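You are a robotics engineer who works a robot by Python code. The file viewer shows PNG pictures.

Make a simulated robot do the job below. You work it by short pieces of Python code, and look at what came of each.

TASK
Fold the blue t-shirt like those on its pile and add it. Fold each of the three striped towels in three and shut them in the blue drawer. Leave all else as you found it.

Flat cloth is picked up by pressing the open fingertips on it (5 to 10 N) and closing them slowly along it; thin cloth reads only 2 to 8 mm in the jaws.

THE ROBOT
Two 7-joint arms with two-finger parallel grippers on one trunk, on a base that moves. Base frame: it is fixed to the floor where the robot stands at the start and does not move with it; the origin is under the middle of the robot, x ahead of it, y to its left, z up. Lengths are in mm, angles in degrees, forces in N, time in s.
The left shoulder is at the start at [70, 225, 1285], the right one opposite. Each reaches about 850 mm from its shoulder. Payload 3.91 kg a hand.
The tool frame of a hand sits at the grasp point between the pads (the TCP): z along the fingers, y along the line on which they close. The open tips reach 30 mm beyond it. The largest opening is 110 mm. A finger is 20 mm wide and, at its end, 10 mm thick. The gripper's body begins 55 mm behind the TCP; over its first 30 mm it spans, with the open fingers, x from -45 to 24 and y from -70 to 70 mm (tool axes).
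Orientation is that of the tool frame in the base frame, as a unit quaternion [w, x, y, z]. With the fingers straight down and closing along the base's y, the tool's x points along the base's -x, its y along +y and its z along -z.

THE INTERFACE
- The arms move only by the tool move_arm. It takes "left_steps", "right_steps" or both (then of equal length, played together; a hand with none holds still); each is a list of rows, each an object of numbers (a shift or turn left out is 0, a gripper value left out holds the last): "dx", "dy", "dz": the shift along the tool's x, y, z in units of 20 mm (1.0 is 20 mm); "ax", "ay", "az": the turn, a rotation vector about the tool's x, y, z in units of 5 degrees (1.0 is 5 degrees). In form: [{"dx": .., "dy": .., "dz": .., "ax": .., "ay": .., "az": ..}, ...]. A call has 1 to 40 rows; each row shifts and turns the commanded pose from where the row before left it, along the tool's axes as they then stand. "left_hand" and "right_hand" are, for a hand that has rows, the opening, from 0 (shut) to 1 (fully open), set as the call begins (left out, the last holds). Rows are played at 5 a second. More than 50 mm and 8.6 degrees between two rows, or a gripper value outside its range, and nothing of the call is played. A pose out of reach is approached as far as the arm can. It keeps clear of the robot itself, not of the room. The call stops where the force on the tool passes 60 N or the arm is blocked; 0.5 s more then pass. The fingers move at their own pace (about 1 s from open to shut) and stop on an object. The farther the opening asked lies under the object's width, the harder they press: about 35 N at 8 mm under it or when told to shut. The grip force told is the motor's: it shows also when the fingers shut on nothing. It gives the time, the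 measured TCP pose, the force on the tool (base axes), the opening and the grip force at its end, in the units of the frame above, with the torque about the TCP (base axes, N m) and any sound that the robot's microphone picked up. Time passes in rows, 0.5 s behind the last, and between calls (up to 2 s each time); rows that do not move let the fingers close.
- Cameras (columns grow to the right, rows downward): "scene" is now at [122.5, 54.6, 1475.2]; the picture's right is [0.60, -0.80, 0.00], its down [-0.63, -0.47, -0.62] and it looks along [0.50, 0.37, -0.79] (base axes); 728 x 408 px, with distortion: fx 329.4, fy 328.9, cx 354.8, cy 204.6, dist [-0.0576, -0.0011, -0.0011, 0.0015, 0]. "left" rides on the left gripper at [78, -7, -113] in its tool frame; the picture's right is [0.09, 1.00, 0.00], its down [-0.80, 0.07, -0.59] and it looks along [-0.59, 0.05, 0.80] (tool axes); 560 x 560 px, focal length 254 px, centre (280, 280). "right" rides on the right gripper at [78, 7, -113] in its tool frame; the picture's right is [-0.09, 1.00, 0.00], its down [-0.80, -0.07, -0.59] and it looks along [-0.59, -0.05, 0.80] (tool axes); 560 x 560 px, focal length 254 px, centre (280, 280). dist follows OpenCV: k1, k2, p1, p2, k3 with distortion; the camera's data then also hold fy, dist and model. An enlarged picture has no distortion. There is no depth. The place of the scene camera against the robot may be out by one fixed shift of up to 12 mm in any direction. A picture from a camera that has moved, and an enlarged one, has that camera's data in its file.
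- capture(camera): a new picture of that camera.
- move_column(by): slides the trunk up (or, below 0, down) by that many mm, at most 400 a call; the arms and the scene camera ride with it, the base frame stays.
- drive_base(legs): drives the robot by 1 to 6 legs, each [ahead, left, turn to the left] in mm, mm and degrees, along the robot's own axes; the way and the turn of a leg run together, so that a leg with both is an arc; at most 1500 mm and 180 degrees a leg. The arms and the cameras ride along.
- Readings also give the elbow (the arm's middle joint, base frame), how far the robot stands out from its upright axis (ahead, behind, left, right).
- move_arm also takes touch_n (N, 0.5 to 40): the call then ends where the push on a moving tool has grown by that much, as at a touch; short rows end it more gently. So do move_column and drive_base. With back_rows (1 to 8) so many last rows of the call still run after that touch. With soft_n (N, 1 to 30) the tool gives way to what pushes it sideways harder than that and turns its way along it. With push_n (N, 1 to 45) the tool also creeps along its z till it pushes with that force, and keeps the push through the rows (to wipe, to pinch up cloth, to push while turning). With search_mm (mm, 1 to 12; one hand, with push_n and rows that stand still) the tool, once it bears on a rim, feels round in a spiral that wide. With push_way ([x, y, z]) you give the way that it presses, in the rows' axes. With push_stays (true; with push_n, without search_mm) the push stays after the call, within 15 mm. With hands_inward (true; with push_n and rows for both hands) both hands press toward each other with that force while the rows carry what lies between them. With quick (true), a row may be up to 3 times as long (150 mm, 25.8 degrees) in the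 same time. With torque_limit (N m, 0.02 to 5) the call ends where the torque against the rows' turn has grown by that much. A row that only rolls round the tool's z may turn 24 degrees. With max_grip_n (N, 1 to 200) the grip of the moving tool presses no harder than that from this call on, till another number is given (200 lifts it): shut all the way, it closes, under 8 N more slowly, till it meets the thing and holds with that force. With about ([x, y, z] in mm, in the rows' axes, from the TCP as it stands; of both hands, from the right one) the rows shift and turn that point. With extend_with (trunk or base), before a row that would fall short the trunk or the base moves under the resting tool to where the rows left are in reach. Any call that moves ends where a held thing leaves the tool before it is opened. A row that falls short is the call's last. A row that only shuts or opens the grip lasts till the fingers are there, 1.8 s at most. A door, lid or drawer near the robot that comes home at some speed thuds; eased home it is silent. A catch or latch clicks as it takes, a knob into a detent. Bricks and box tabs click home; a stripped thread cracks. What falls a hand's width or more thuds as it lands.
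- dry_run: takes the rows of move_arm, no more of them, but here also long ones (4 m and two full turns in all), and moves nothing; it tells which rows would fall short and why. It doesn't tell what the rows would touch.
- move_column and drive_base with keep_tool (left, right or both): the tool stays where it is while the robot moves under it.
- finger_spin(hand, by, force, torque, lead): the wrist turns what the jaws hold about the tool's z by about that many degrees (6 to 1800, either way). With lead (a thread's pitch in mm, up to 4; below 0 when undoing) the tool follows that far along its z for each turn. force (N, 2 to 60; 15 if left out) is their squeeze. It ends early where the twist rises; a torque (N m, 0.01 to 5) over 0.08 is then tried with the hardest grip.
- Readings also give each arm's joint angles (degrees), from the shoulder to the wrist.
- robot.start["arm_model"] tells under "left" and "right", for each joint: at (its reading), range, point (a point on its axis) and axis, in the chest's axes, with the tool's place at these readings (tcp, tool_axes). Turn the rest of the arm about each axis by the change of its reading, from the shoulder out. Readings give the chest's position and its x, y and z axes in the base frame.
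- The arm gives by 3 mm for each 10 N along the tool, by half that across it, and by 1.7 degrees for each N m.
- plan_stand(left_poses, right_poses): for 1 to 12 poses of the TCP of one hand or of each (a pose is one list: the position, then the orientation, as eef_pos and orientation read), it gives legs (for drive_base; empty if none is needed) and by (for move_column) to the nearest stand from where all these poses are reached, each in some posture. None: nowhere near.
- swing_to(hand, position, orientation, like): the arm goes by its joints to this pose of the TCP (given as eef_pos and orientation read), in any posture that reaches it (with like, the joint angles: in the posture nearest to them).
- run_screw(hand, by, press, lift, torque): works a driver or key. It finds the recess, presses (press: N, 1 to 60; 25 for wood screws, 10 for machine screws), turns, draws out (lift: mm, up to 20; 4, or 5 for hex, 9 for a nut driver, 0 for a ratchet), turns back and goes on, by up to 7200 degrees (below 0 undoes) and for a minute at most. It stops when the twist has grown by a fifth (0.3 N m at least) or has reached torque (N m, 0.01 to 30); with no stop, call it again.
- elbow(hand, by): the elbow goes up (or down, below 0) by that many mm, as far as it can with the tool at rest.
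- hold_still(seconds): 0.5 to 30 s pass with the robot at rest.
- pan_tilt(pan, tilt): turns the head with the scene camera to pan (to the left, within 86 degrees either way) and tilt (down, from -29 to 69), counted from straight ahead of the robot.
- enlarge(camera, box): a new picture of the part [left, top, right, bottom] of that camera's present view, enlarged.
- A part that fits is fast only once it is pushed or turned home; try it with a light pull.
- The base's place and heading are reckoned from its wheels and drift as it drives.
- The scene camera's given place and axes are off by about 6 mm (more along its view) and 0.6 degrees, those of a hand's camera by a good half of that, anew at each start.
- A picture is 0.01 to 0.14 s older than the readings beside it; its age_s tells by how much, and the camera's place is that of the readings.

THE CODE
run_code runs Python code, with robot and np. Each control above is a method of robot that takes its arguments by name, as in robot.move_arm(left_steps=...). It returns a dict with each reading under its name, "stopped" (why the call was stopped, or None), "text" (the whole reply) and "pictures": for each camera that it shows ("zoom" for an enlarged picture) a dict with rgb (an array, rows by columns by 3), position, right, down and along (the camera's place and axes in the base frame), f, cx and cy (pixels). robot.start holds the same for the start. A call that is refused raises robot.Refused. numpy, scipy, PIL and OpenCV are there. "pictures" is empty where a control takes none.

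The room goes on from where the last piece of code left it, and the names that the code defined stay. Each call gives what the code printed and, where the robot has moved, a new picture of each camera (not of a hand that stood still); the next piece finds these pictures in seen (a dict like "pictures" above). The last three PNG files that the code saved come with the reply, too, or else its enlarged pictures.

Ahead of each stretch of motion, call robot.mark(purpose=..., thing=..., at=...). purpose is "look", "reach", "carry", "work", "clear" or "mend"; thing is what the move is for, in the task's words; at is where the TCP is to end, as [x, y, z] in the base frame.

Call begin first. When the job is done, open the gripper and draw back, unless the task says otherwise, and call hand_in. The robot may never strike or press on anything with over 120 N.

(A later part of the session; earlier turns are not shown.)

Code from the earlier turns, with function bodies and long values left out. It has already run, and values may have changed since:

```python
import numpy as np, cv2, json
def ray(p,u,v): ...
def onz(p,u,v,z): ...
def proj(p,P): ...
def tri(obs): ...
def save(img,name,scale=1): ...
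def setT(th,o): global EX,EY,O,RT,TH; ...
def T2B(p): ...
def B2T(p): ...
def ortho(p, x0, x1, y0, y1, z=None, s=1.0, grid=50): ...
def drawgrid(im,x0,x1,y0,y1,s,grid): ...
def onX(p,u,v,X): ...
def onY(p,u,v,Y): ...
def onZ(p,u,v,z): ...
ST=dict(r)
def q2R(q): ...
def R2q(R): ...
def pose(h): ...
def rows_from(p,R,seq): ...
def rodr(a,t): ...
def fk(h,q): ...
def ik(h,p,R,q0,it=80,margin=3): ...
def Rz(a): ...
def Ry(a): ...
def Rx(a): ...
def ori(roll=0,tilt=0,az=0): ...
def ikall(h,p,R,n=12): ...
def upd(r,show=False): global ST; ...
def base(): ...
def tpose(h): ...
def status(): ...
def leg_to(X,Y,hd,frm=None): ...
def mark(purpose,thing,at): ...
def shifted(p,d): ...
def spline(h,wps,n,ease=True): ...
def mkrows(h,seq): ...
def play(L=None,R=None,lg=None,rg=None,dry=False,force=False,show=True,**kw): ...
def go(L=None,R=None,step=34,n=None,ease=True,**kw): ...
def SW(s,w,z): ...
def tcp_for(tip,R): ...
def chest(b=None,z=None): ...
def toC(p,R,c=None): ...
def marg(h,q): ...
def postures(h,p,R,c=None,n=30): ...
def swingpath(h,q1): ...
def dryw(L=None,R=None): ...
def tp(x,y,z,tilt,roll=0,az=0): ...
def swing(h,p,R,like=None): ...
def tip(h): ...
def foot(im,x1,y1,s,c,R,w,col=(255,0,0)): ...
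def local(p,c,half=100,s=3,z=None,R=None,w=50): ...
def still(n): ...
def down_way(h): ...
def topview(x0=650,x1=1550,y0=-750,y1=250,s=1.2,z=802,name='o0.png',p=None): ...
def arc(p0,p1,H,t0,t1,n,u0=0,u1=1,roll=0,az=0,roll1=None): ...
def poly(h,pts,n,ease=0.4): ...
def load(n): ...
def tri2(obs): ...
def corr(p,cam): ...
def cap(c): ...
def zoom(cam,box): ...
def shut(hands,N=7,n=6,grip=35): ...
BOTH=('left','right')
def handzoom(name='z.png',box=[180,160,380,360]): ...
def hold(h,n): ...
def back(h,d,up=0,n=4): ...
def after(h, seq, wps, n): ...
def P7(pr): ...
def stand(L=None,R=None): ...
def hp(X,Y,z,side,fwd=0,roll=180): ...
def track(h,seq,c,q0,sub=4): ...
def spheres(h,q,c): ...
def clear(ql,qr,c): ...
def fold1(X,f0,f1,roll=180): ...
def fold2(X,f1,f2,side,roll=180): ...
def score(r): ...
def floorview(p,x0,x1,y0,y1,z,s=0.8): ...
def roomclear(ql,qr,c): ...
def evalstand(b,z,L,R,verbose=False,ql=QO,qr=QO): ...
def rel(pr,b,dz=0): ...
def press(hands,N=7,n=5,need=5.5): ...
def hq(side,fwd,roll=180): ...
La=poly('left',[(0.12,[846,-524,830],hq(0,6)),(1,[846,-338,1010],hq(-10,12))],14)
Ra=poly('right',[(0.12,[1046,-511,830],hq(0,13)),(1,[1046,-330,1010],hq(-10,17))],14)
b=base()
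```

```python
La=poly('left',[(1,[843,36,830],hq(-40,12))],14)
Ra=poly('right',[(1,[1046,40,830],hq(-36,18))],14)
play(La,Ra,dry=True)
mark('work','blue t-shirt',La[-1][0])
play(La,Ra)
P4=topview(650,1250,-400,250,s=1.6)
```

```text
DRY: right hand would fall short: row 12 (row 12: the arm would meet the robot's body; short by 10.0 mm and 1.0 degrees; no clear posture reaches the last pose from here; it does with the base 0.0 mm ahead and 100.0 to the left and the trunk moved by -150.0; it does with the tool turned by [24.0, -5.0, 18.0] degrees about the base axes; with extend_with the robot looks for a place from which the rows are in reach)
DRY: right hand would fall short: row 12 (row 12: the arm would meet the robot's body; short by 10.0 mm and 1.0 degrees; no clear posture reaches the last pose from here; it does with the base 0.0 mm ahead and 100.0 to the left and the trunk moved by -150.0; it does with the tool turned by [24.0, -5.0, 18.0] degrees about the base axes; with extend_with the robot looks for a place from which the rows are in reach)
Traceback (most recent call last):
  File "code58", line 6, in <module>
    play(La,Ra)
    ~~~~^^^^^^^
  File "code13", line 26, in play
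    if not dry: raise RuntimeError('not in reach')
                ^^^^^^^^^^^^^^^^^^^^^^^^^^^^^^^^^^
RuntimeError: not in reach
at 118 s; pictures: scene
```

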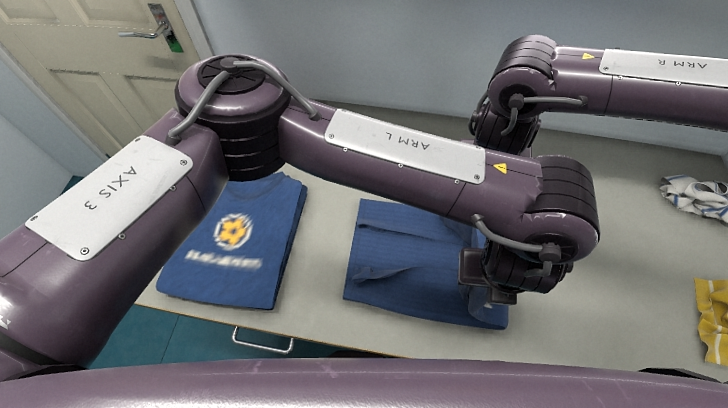

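```python
for sl,fl,sr,fr in((-40,20,-34,24),(-40,26,-34,28),(-36,18,-30,20),(-40,12,-28,18),(-38,14,-32,14),(-40,22,-30,26)):
    La=poly('left',[(1,[843,42,826],hq(sl,fl))],14);Ra=poly('right',[(1,[1046,46,826],hq(sr,fr))],14)
    print(sl,fl,sr,fr,robot.dry_run(left_steps=mkrows('left',La),right_steps=mkrows('right',Ra))['text'][:170])
```

```text
-40 20 -34 24 right hand would fall short: row 13 (row 13: the arm would meet the robot's body; short by 16.0 mm and 1.0 degrees; no clear posture reaches the last pose from here; it d
-40 26 -34 28 right hand would fall short: row 13 (row 13: the arm would meet the robot's body; short by 12.0 mm and 1.0 degrees; no clear posture reaches the last pose from here; it d
-36 18 -30 20 right hand would fall short: row 13 (row 13: the arm would meet the robot's body; short by 7.0 mm and 1.0 degrees; no clear posture reaches the last pose from here; it do
-40 12 -28 18 right hand would fall short: row 13 (row 13: the arm would meet the robot's body; short by 3.0 mm and 0.0 degrees; the last pose is in reach with the trunk moved by -200.
-38 14 -32 14 right hand would fall short: row 12 (row 12: the arm would meet the robot's body; short by 8.0 mm and 1.0 degrees; no clear posture reaches the last pose from here; it do
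-40 22 -30 26 right hand would fall short: row 14 (row 14: the arm would meet the robot's body; short by 13.0 mm and 1.0 degrees; no clear posture reaches the last pose from here; it d
at 118 s; pictures: scene
```

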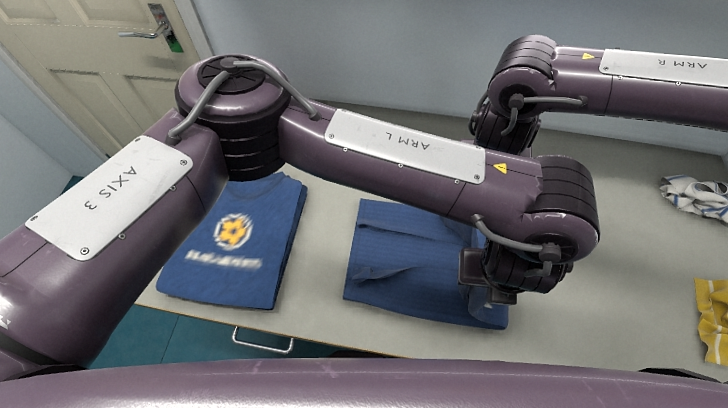

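```python
La=poly('left',[(1,[844,-30,890],hq(-28,13))],9);Ra=poly('right',[(1,[1046,-25,890],hq(-24,18))],9)
mark('work','blue t-shirt',La[-1][0])
play(La,Ra)
b=base()
upd(robot.drive_base(legs=[leg_to(b[0]-5,b[1]+115,b[2])],keep_tool='both'),True)
for sl,fl,sr,fr in((-42,14,-40,18),(-40,12,-36,18),(-38,14,-32,20)):
    La=poly('left',[(1,[843,42,826],hq(sl,fl))],7);Ra=poly('right',[(1,[1046,46,826],hq(sr,fr))],7)
    print(sl,fl,sr,fr,robot.dry_run(left_steps=mkrows('left',La),right_steps=mkrows('right',Ra))['text'][:270])
save(np.hstack([ortho(cap('left'),750,1150,-300,200,z=804,s=1.4),ortho(cap('right'),750,1150,-300,200,z=804,s=1.4)]),'z.png')
```

```text
left joints allow a turn about the tool's z of: [170.0, -310.0]|right joints allow a turn about the tool's z of: [190.0, -170.0]
t 120.8 base(T) [520.2   0.   10. ] chest z 1368.0 head [0.1, 60.0]
  left [837.1 -14.7 916.1] z [0.23, -0.46, -0.86] x [0.97, 0.11, 0.2] w 2.5 gf 22.9 F [ 2.1 -0.4  1.5] q [73, 21, -121, 110, -24, -30, -28] elb [ 797.  370. 1272.]
  right [1037.3  -11.2  916.3] z [0.31, -0.38, -0.87] x [0.95, 0.13, 0.28] w 5.1 gf 24.4 F [-2.9  1.4 -1. ] q [80, 1, -122, 68, -77, -20, -10] elb [ 911. -144. 1308.]
t 123.7 base(T) [510.9 116.1   9.8] chest z 1368.3 head [0.1, 60.0]
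  left [836.3 -15.8 915.4] z [0.23, -0.46, -0.86] x [0.97, 0.11, 0.2] w 2.5 gf 23.5 F [ 3.2 -0.5  1.3] q [67, 0, -114, 94, -33, -32, -19] elb [ 812.  382. 1243.]
  right [1036.7  -12.3  915.8] z [0.31, -0.39, -0.87] x [0.95, 0.12, 0.29] w 5.1 gf 23.9 F [-1.4  3.1  0.3] q [85, 20, -127, 85, -71, -25, -13] elb [ 913. -128. 1332.]
-42 14 -40 18 every row is in reach
-40 12 -36 18 every row is in reach
-38 14 -32 20 every row is in reach
at 124 s; pictures: scene, right, left, z.png
```

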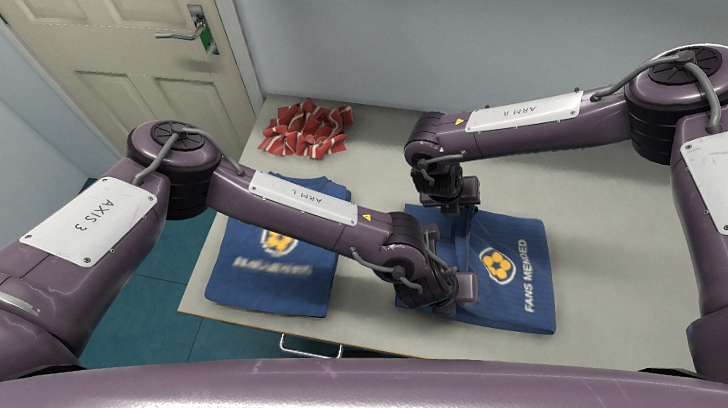

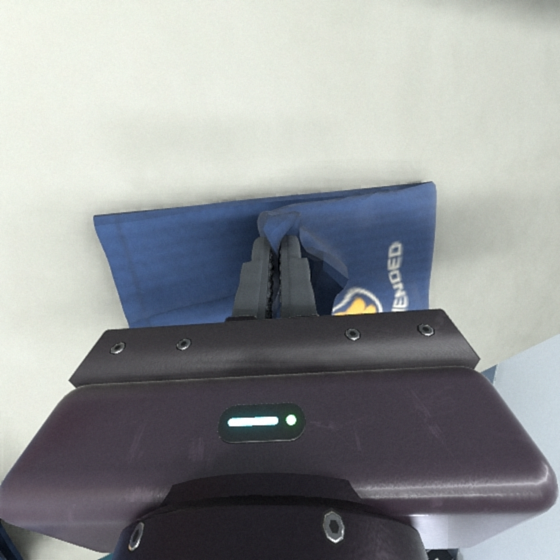

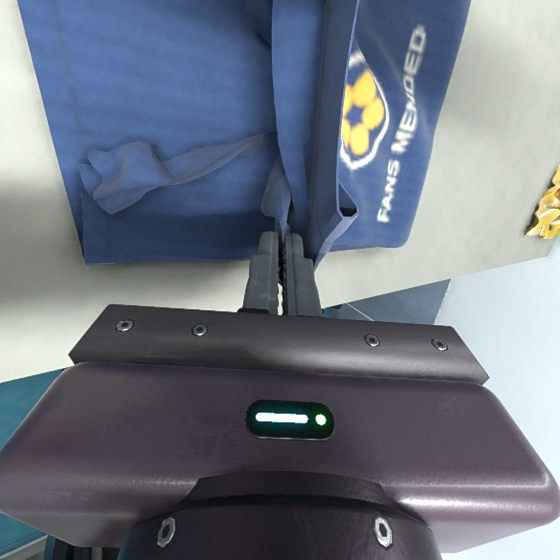

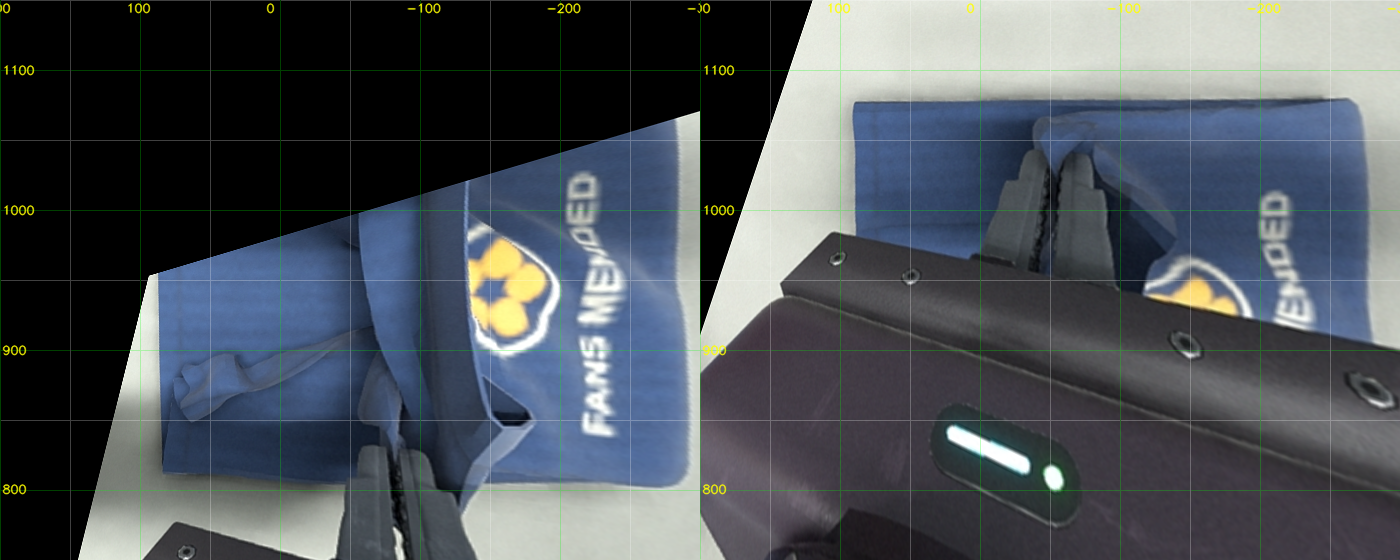

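```python
La=poly('left',[(1,[841,48,828],hq(-44,12))],7);Ra=poly('right',[(1,[1047,50,828],hq(-42,16))],7)
mark('work','blue t-shirt',La[-1][0])
play(La,Ra)
save(np.hstack([ortho(cap('left'),750,1150,-300,200,z=812,s=1.4),ortho(cap('right'),750,1150,-300,200,z=812,s=1.4)]),'z.png')
P4=topview(650,1250,-400,250,s=1.6,z=812)
```

```text
left joints allow a turn about the tool's z of: [140.0, -300.0]|right joints allow a turn about the tool's z of: [320.0, -40.0]
t 126.9 base(T) [511.  115.9   9.8] chest z 1368.5 head [0.1, 60.0]
  left [834.9  69.7 849.4] z [0.21, -0.68, -0.7] x [0.98, 0.14, 0.15] w 2.5 gf 22.9 F [ 2.  -0.3  3.7] q [60, 19, -126, 93, 1, -14, -42] elb [ 767.  474. 1214.]
  right [1038.3   70.1  849.1] z [0.28, -0.64, -0.71] x [0.96, 0.19, 0.21] w 5.0 gf 23.3 F [-4.3  3.1 -1.4] q [59, -16, -119, 20, -81, -31, -34] elb [ 833.   48. 1213.]
at 127 s; pictures: scene, right, left, z.png, o0.png
```

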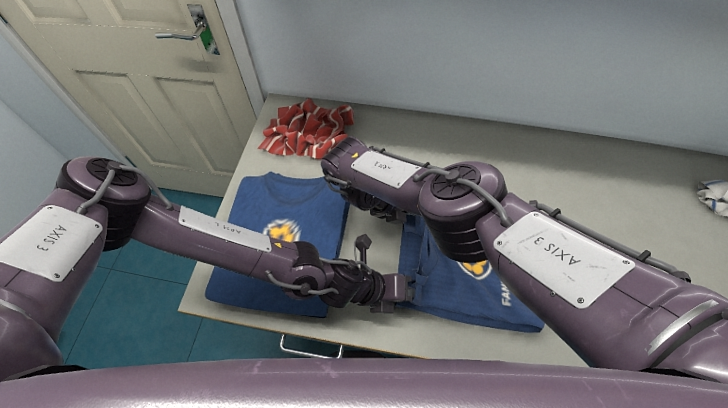

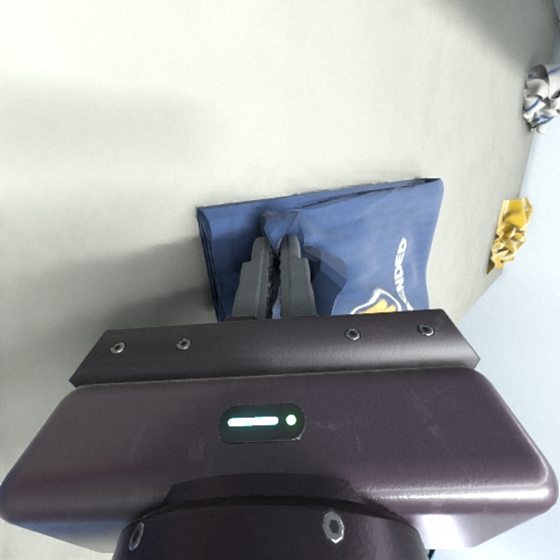

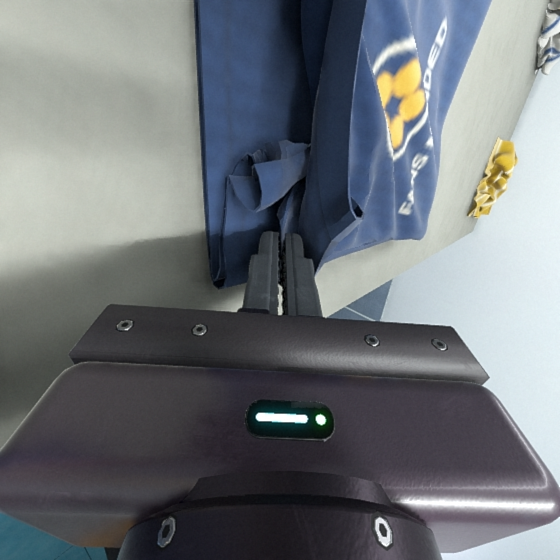

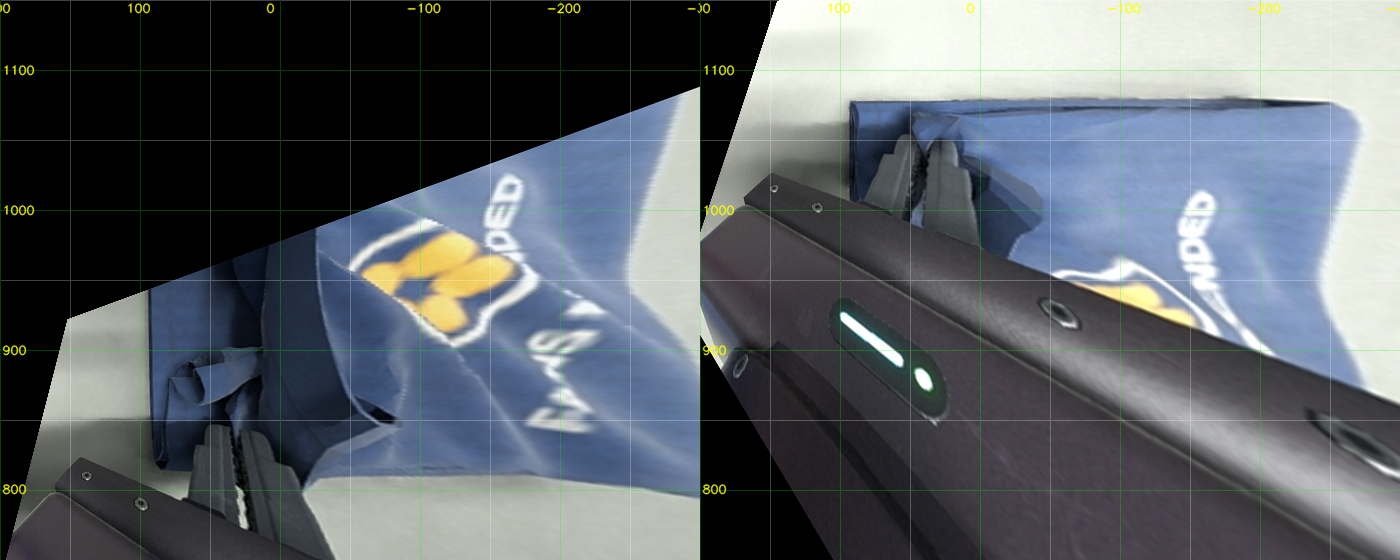

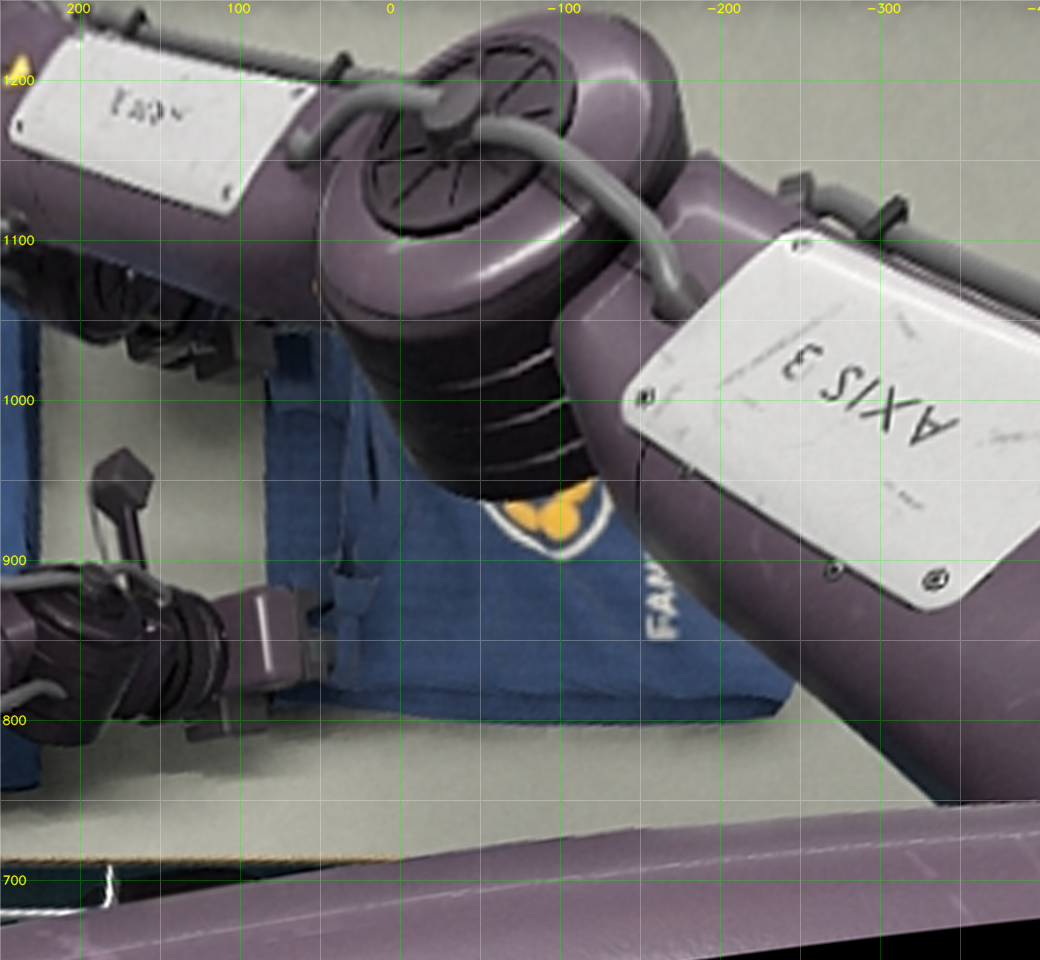

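```python
def Rp_(X,Y,z,s,f): return hp(X,Y,z,s,f)
La=after('left',hold('left',4),[hp(841,75,831,-34,12),hp(841,110,836,-20,12),hp(841,115,900,-5,10)],[3,3,3])
Ra=after('right',hold('right',4),[hp(1047,77,831,-32,16),hp(1047,112,836,-18,16),hp(1047,115,900,-5,14)],[3,3,3])
mark('clear','blue t-shirt',La[-1][0])
play(La,Ra,lg=0.17,rg=0.2)
save(np.hstack([ortho(cap('left'),750,1150,-300,200,z=812,s=1.4),ortho(cap('right'),750,1150,-300,200,z=812,s=1.4)]),'z.png')
P4=topview(650,1250,-400,250,s=1.6,z=812)
```

```text
left joints allow a turn about the tool's z of: [180.0, -190.0]|right joints allow a turn about the tool's z of: [210.0, -170.0]
t 131.2 base(T) [511.  115.9   9.8] chest z 1368.1 head [0.1, 60.0]
  left [836.  117.  929.2] z [0.18, -0.08, -0.98] x [0.98, 0.02, 0.17] w 18.6 gf 0.1 F [1.  1.3 2.2] q [76, 5, -112, 103, -64, -29, -4] elb [ 824.  409. 1287.]
  right [1039.3  117.4  928.4] z [0.24, -0.08, -0.97] x [0.97, 0.02, 0.24] w 22.1 gf 0.0 F [-0.2  0.2  1.1] q [74, 19, -101, 79, -70, -26, -22] elb [ 904. -124. 1285.]
at 131 s; pictures: scene, right, left, z.png, o0.png
```

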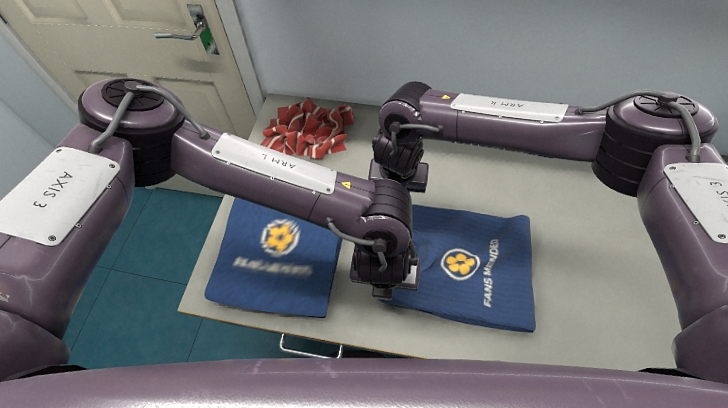

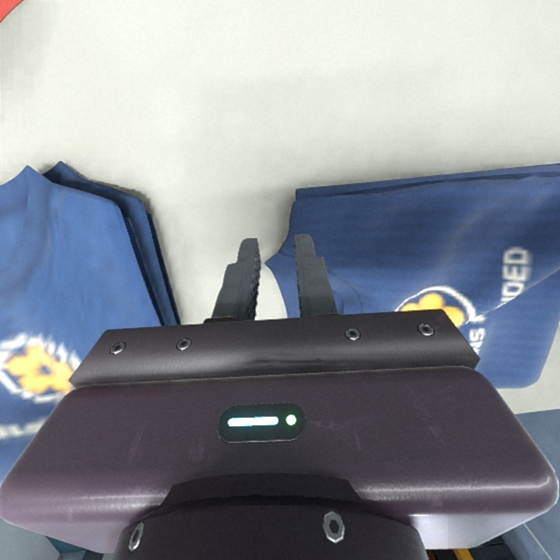

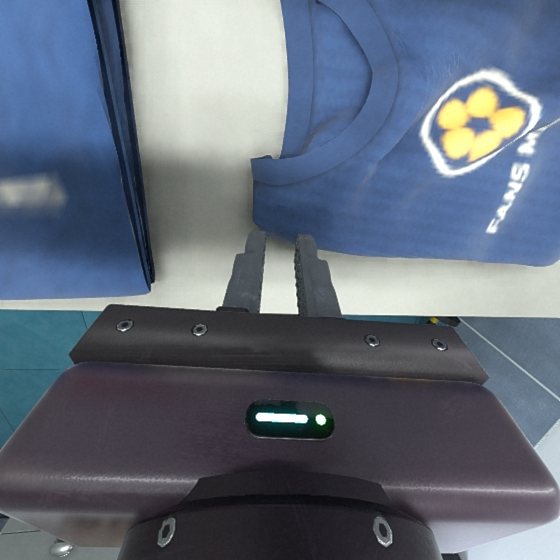

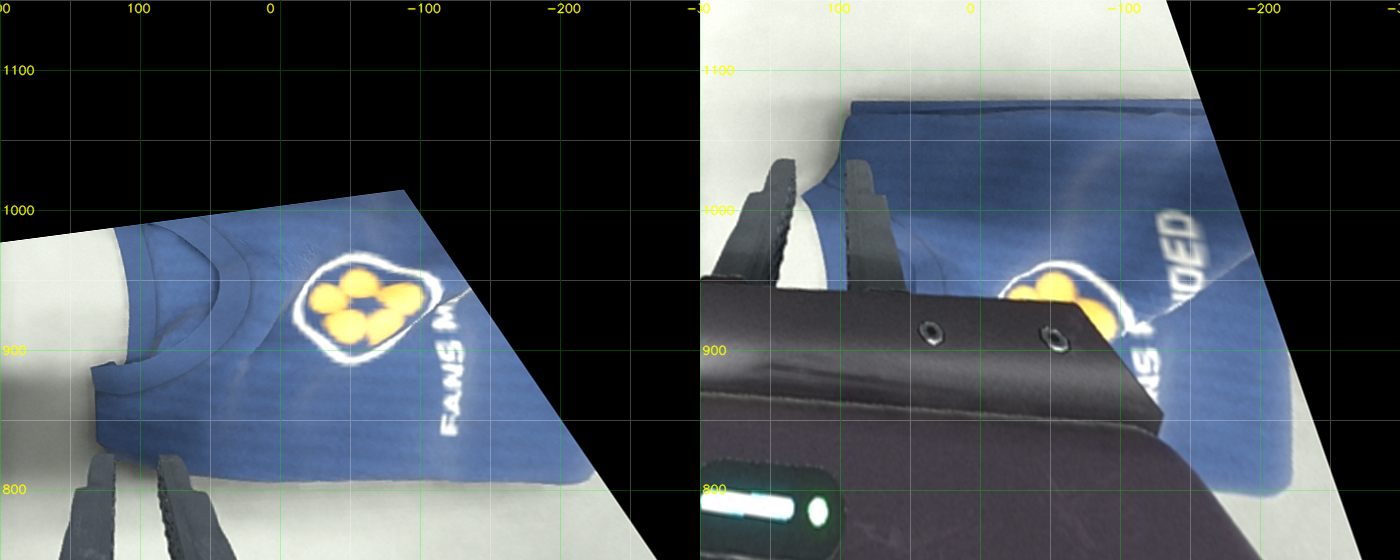

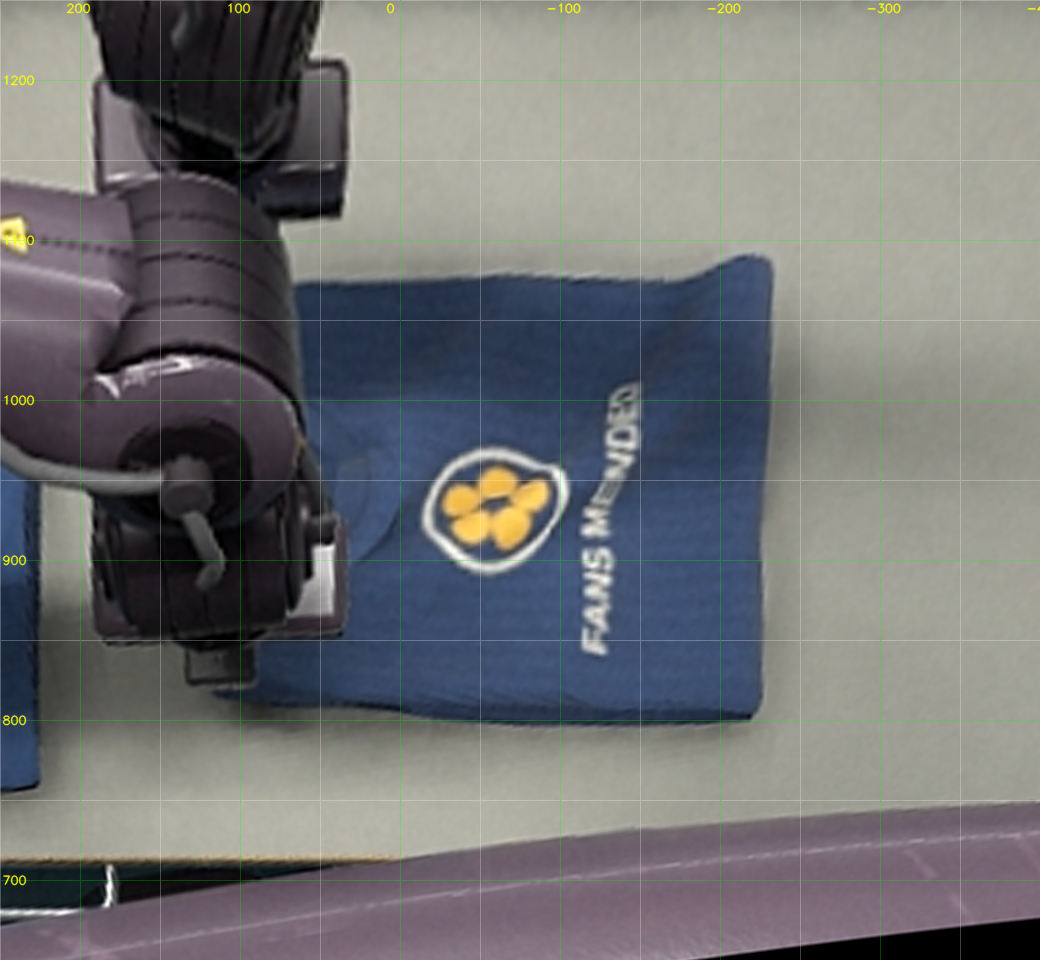

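```python
def hs(X,Y,z,fwd,roll=-90,side=0):
    R=Rx(side)@ori(roll,fwd);return (tcp_for([X,Y,z],R),R)
Lw=[hs(834,66,862,10)];Rw=[hs(1054,66,862,-8)]
go(Lw,Rw,dry=True)
mark('reach','blue t-shirt',hs(834,62,808,10)[0])
go(Lw,Rw,lg=58/110,rg=58/110)
save(np.hstack([local(cap('left'),[834,62,0],z=808,R=ori(-90),w=58),local(cap('right'),[1054,62,0],z=808,R=ori(-90),w=58)]),'z.png')
```

```text
DRY: every row is in reach
left joints allow a turn about the tool's z of: [160.0, -110.0]|right joints allow a turn about the tool's z of: [320.0, -70.0]
t 135.2 base(T) [511.  115.9   9.8] chest z 1367.7 head [0.1, 60.0]
  left [828.6  65.1 890.8] z [0.17, -0.0, -0.98] x [0.0, 1.0, -0.0] w 57.6 gf 0.1 F [ 1.7 -0.2  2.4] q [58, -4, -102, 85, -75, -42, 78] elb [ 794.  353. 1205.]
  right [1059.    66.   892.7] z [-0.14, 0.0, -0.99] x [0.01, 1.0, 0.0] w 58.0 gf 0.1 F [-1.  -0.7 -0.4] q [81, 15, -121, 59, -60, 15, -122] elb [ 913. -104. 1310.]
at 135 s; pictures: scene, right, left, z.png
```

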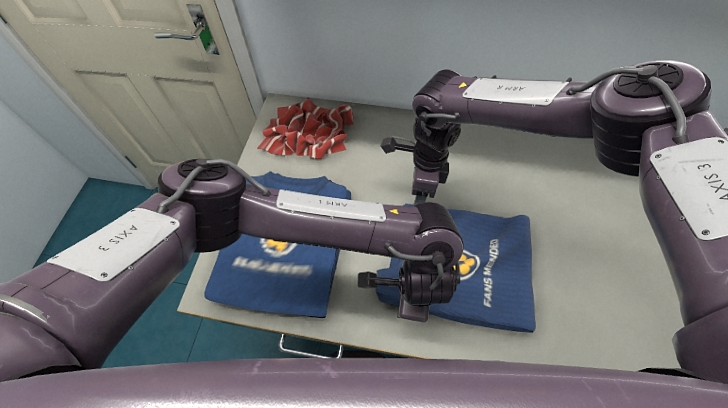

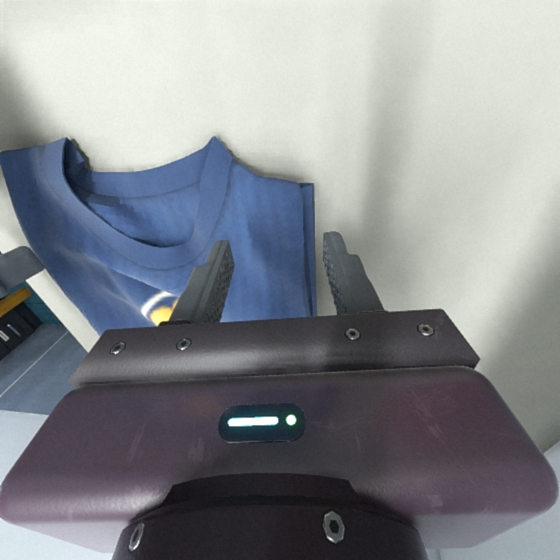

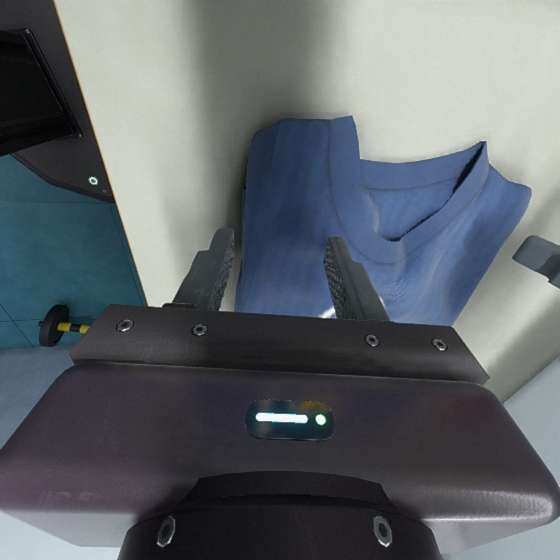

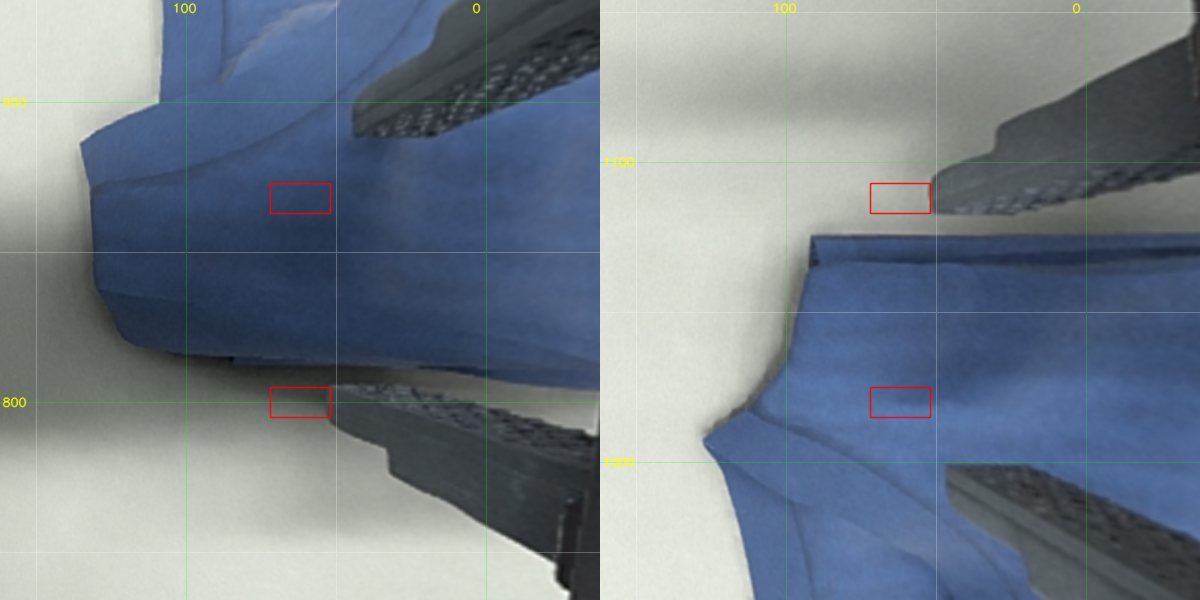

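```python
Lw=[hs(837,62,814,10)];Rw=[hs(1051,62,812,-8)]
go(Lw,Rw,n=4)
def presso(hands,N=8,n=7,need=6):
    # vertical push; the hands' tilts differ only a little, so each pushes along its own z
    for k in range(3):
        upd(robot.move_arm(**{h+'_steps':still(n) for h in hands},push_n=N),False)
        F=[ST[h+'_wrist_force'][2] for h in hands];print('press',F,[tip(h) for h in hands],[(RT.T@np.array(ST[h+'_torque'])).round(2).tolist() for h in hands])
        if min(F)>=need: break
        n=5
print([(RT.T@np.array(ST[h+'_torque'])).round(2).tolist() for h in BOTH])
presso(BOTH)
handzoom()
```

```text
left joints allow a turn about the tool's z of: [110.0, -260.0]|right joints allow a turn about the tool's z of: [360.0, -60.0]
t 137.0 base(T) [511.  115.9   9.8] chest z 1368.5 head [0.1, 60.0]
  left [831.9  63.7 844.5] z [0.17, -0.0, -0.98] x [0.0, 1.0, 0.0] w 57.6 gf 0.1 F [ 0.5 -0.6  1.8] q [55, -5, -107, 78, -65, -41, 70] elb [ 786.  346. 1194.]
  right [1055.1   62.2  841.8] z [-0.14, -0.01, -0.99] x [-0.0, 1.0, -0.01] w 58.0 gf 0.1 F [-2.   0.7  1.3] q [74, 11, -124, 49, -56, 16, -125] elb [ 903.  -83. 1277.]
[[0.16, 0.14, 0.15], [-0.25, -0.24, -0.08]]
left joints allow a turn about the tool's z of: [100.0, -250.0]|right joints allow a turn about the tool's z of: [360.0, -60.0]
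press [3.4, 7.9] [array([837.5,  63.7, 807.9]), array([1050.1,   62.3,  805.4])] [[0.01, 0.37, 0.03], [-0.29, -0.21, -0.06]]
left joints allow a turn about the tool's z of: [100.0, -250.0]|right joints allow a turn about the tool's z of: [360.0, -60.0]
press [8.3, 8.2] [array([838.1,  63.9, 806.9]), array([1050.1,   62.4,  805.4])] [[0.05, 0.39, 0.0], [-0.3, -0.2, -0.06]]
at 140 s; pictures: scene, right, left, z.png
```

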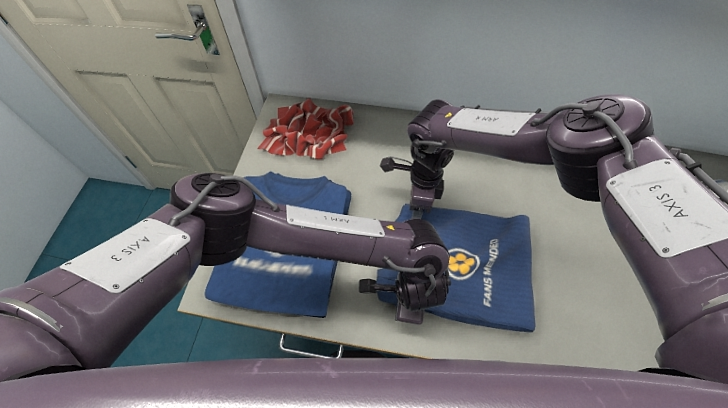

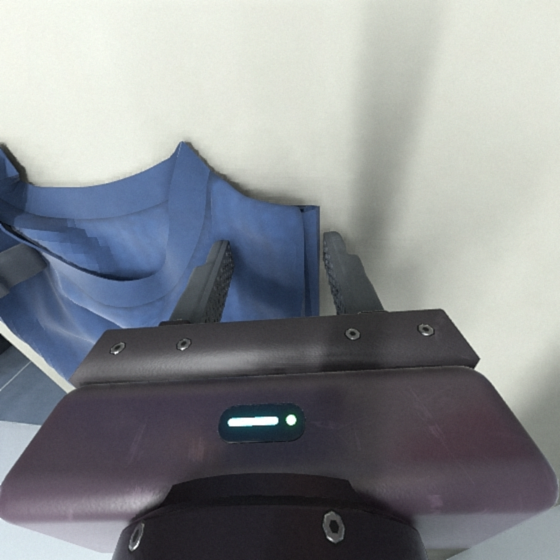

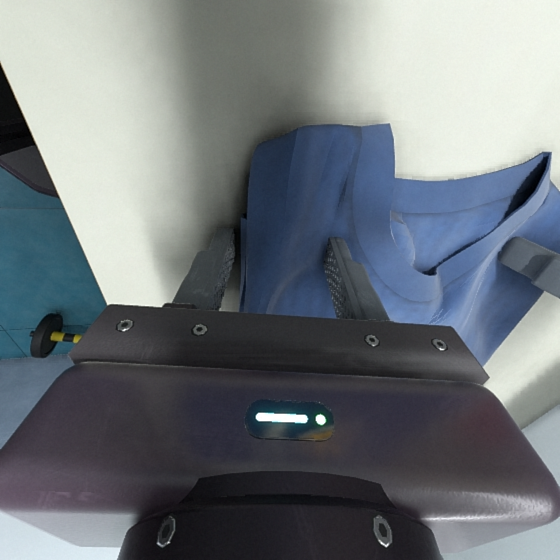

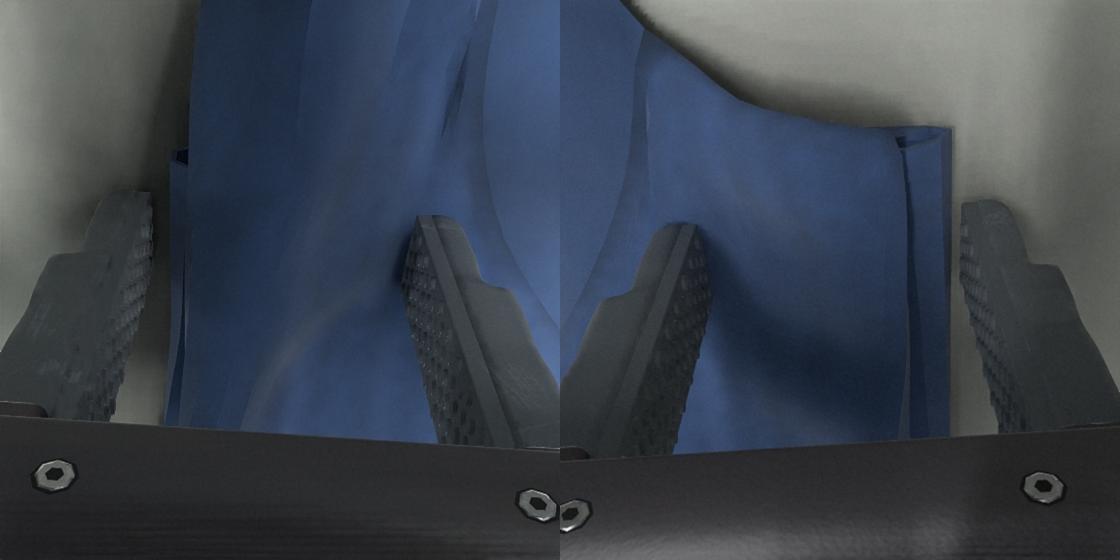

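```python
upd(robot.move_arm(left_steps=still(6),right_steps=still(6),left_hand=0,right_hand=0,push_n=8,max_grip_n=40),True)
print(tip('left'),tip('right'))
handzoom()
```

```text
left joints allow a turn about the tool's z of: [100.0, -250.0]|right joints allow a turn about the tool's z of: [360.0, -60.0]
t 143.1 base(T) [511.  115.9   9.8] chest z 1368.6 head [0.1, 60.0]
  left [835.1  62.9 837.2] z [0.19, 0.0, -0.98] x [0.0, 1.0, 0.0] w 6.5 gf 35.3 F [ 5.4 -1.3  9.3] q [55, -6, -108, 76, -63, -41, 69] elb [ 784.  343. 1192.]
  right [1053.    62.9  835.8] z [-0.14, -0.01, -0.99] x [-0.0, 1.0, -0.01] w 8.5 gf 33.2 F [-3.9  0.5  9.3] q [73, 10, -124, 47, -56, 17, -125] elb [ 901.  -76. 1271.]
[840.8  62.9 807.7] [1048.7   62.7  806.1]
at 145 s; pictures: scene, right, left, z.png
```

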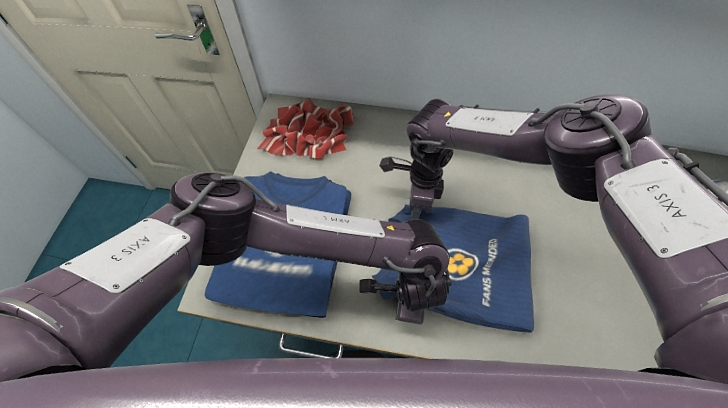

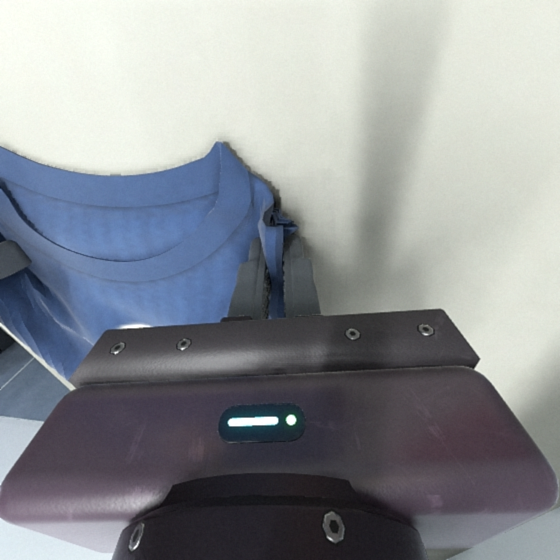

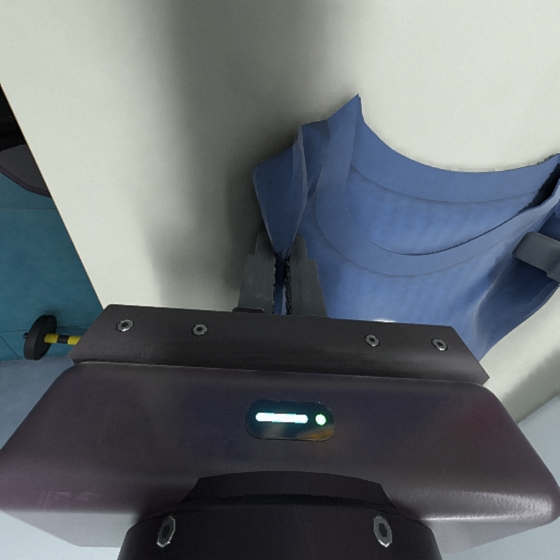

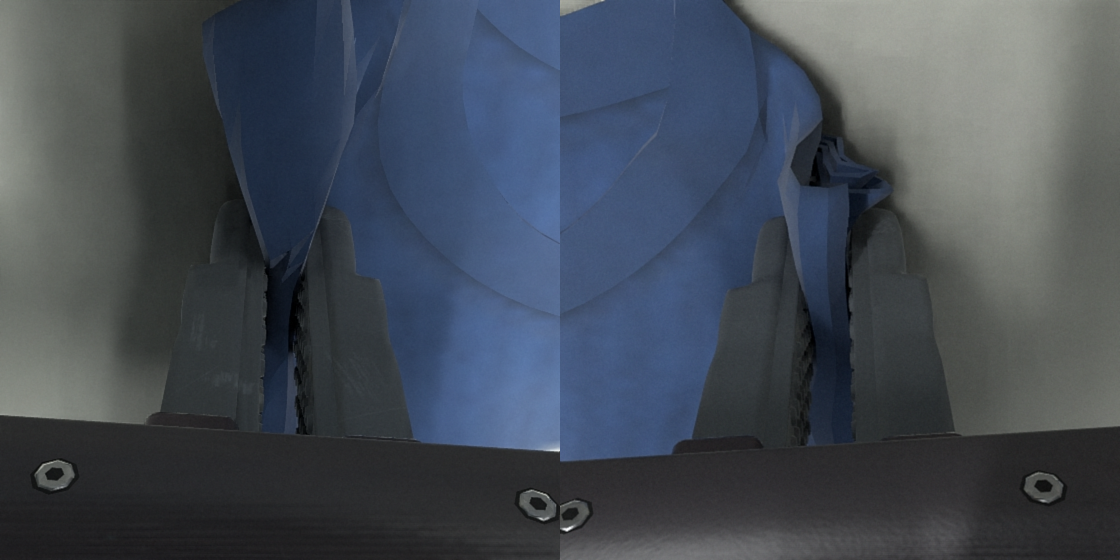

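```python
Lw=[hs(850,58,822,8),hs(851,25,880,5,-90,12)];Rw=[hs(1039,58,821,-6),hs(1038,25,880,-3,-90,12)]
mark('carry','blue t-shirt',Lw[-1][0])
go(Lw,Rw,n=7)
handzoom(box=[130,90,430,390])
```

```text
DRY: left hand would fall short: row 5, 6, 7 (row 5: the arm would meet the robot's body; short by 7.0 mm and 1.0 degrees; no clear posture reaches the last pose from here; it does with the base -71.0 mm ahead and -71.0 to the left; it does with the tool turned by [5.0, -14.0, -3.0] degrees about the base axes; with extend_with the robot looks for a place from which the rows are in reach)
Traceback (most recent call last):
  File "code66", line 4, in <module>
    go(Lw,Rw,n=7)
    ~~^^^^^^^^^^^
  File "code13", line 35, in go
    return play(spline('left',L,n,ease) if L is not None else None,spline('right',R,n,ease) if R is not None else None,**kw)
  File "code13", line 26, in play
    if not dry: raise RuntimeError('not in reach')
                ^^^^^^^^^^^^^^^^^^^^^^^^^^^^^^^^^^
RuntimeError: not in reach
at 146 s; pictures: scene
```

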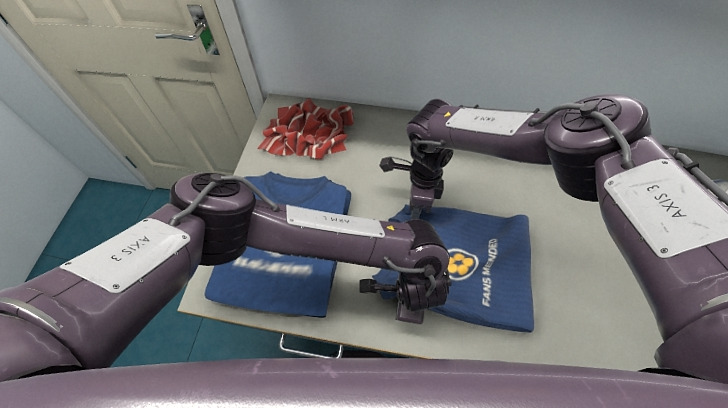

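```python
Lw=[hs(850,64,822,9),hs(851,70,885,8)];Rw=[hs(1039,64,821,-7),hs(1038,66,885,-6)]
mark('carry','blue t-shirt',Lw[-1][0])
go(Lw,Rw,n=7)
handzoom(box=[130,90,430,390])
```

```text
left joints allow a turn about the tool's z of: [180.0, -100.0]|right joints allow a turn about the tool's z of: [310.0, -70.0]
t 149.1 base(T) [511.  115.9   9.8] chest z 1367.9 head [0.1, 60.0]
  left [846.7  70.9 911.5] z [0.13, -0.0, -0.99] x [-0.0, 1.0, -0.0] w 6.3 gf 35.2 F [ 0.6 -0.2  1.8] q [63, -4, -102, 86, -76, -33, 79] elb [ 808.  355. 1231.]
  right [1041.3   65.2  912.1] z [-0.1, 0.0, -0.99] x [-0.0, 1.0, 0.0] w 8.4 gf 32.1 F [-1.7  1.3 -0.4] q [84, 20, -119, 70, -61, 9, -118] elb [ 913. -131. 1326.]
at 149 s; pictures: scene, right, left, z.png
```

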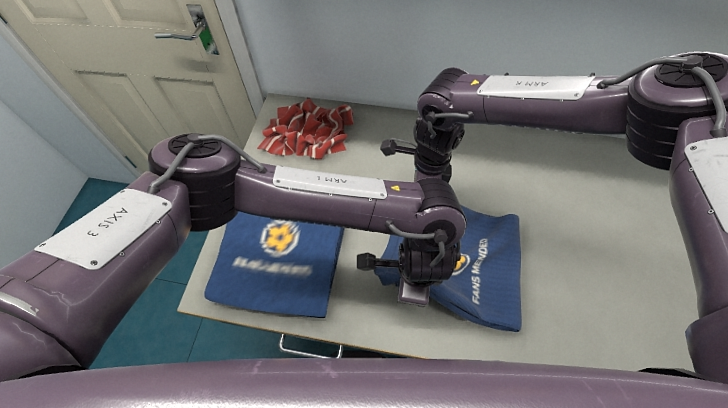

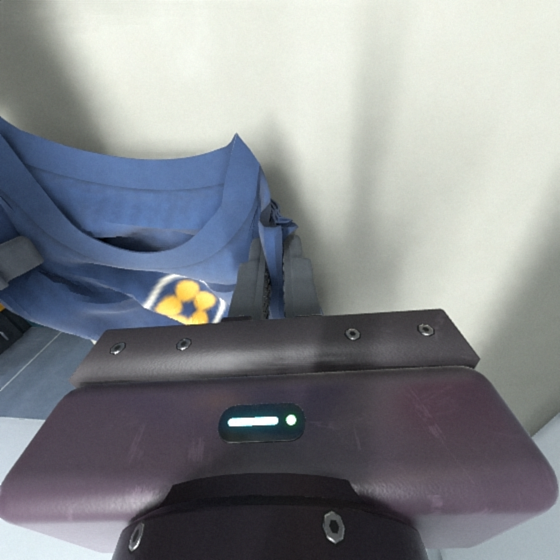

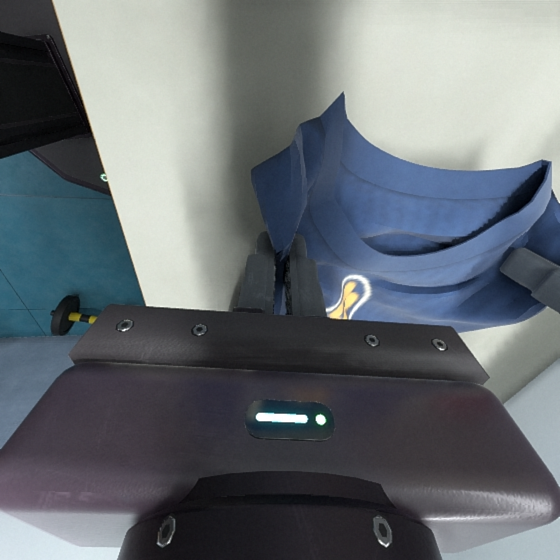

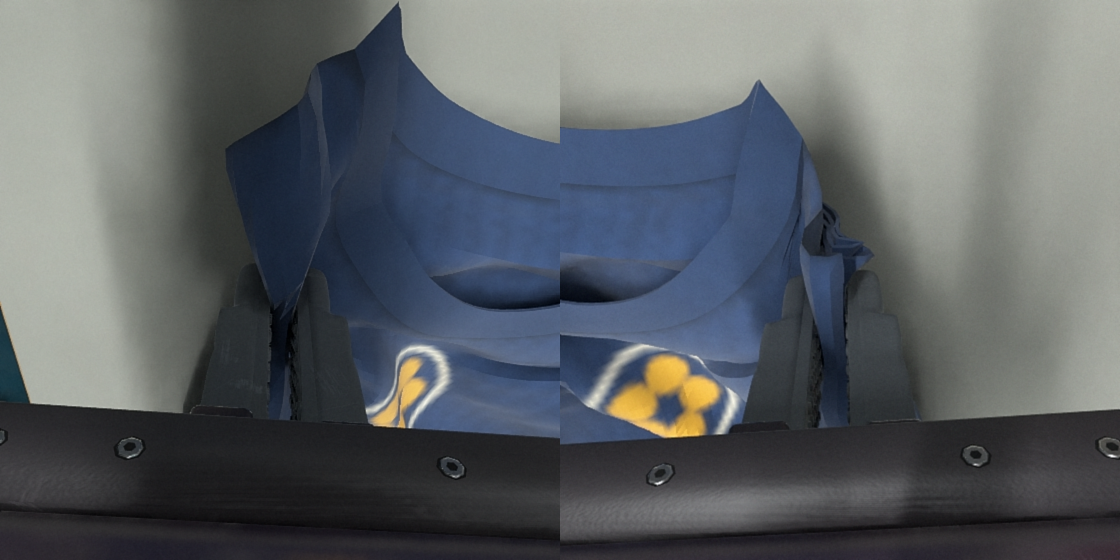

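```python
pL=cap('left');pS=cap('scene');pR=cap('right')
pts=[T2B([820,87,803]),T2B([835,87,803]),T2B([835,60,803]),T2B([830,20,803]),T2B([820,-50,803])]
print(proj(pL,pts).round(),proj(pS,pts).round(),proj(pR,pts).round())
a=zoom('scene',[360,245,500,330]);save(a['rgb'],'z.png')
```

```text
[[234. 182.]
 [252. 183.]
 [251. 214.]
 [245. 252.]
 [236. 305.]] [[392. 301.]
 [392. 295.]
 [404. 297.]
 [422. 302.]
 [453. 311.]] [[ 59. 195.]
 [ 73. 194.]
 [ 88. 221.]
 [103. 255.]
 [123. 303.]]
at 149 s; pictures: z.png
```

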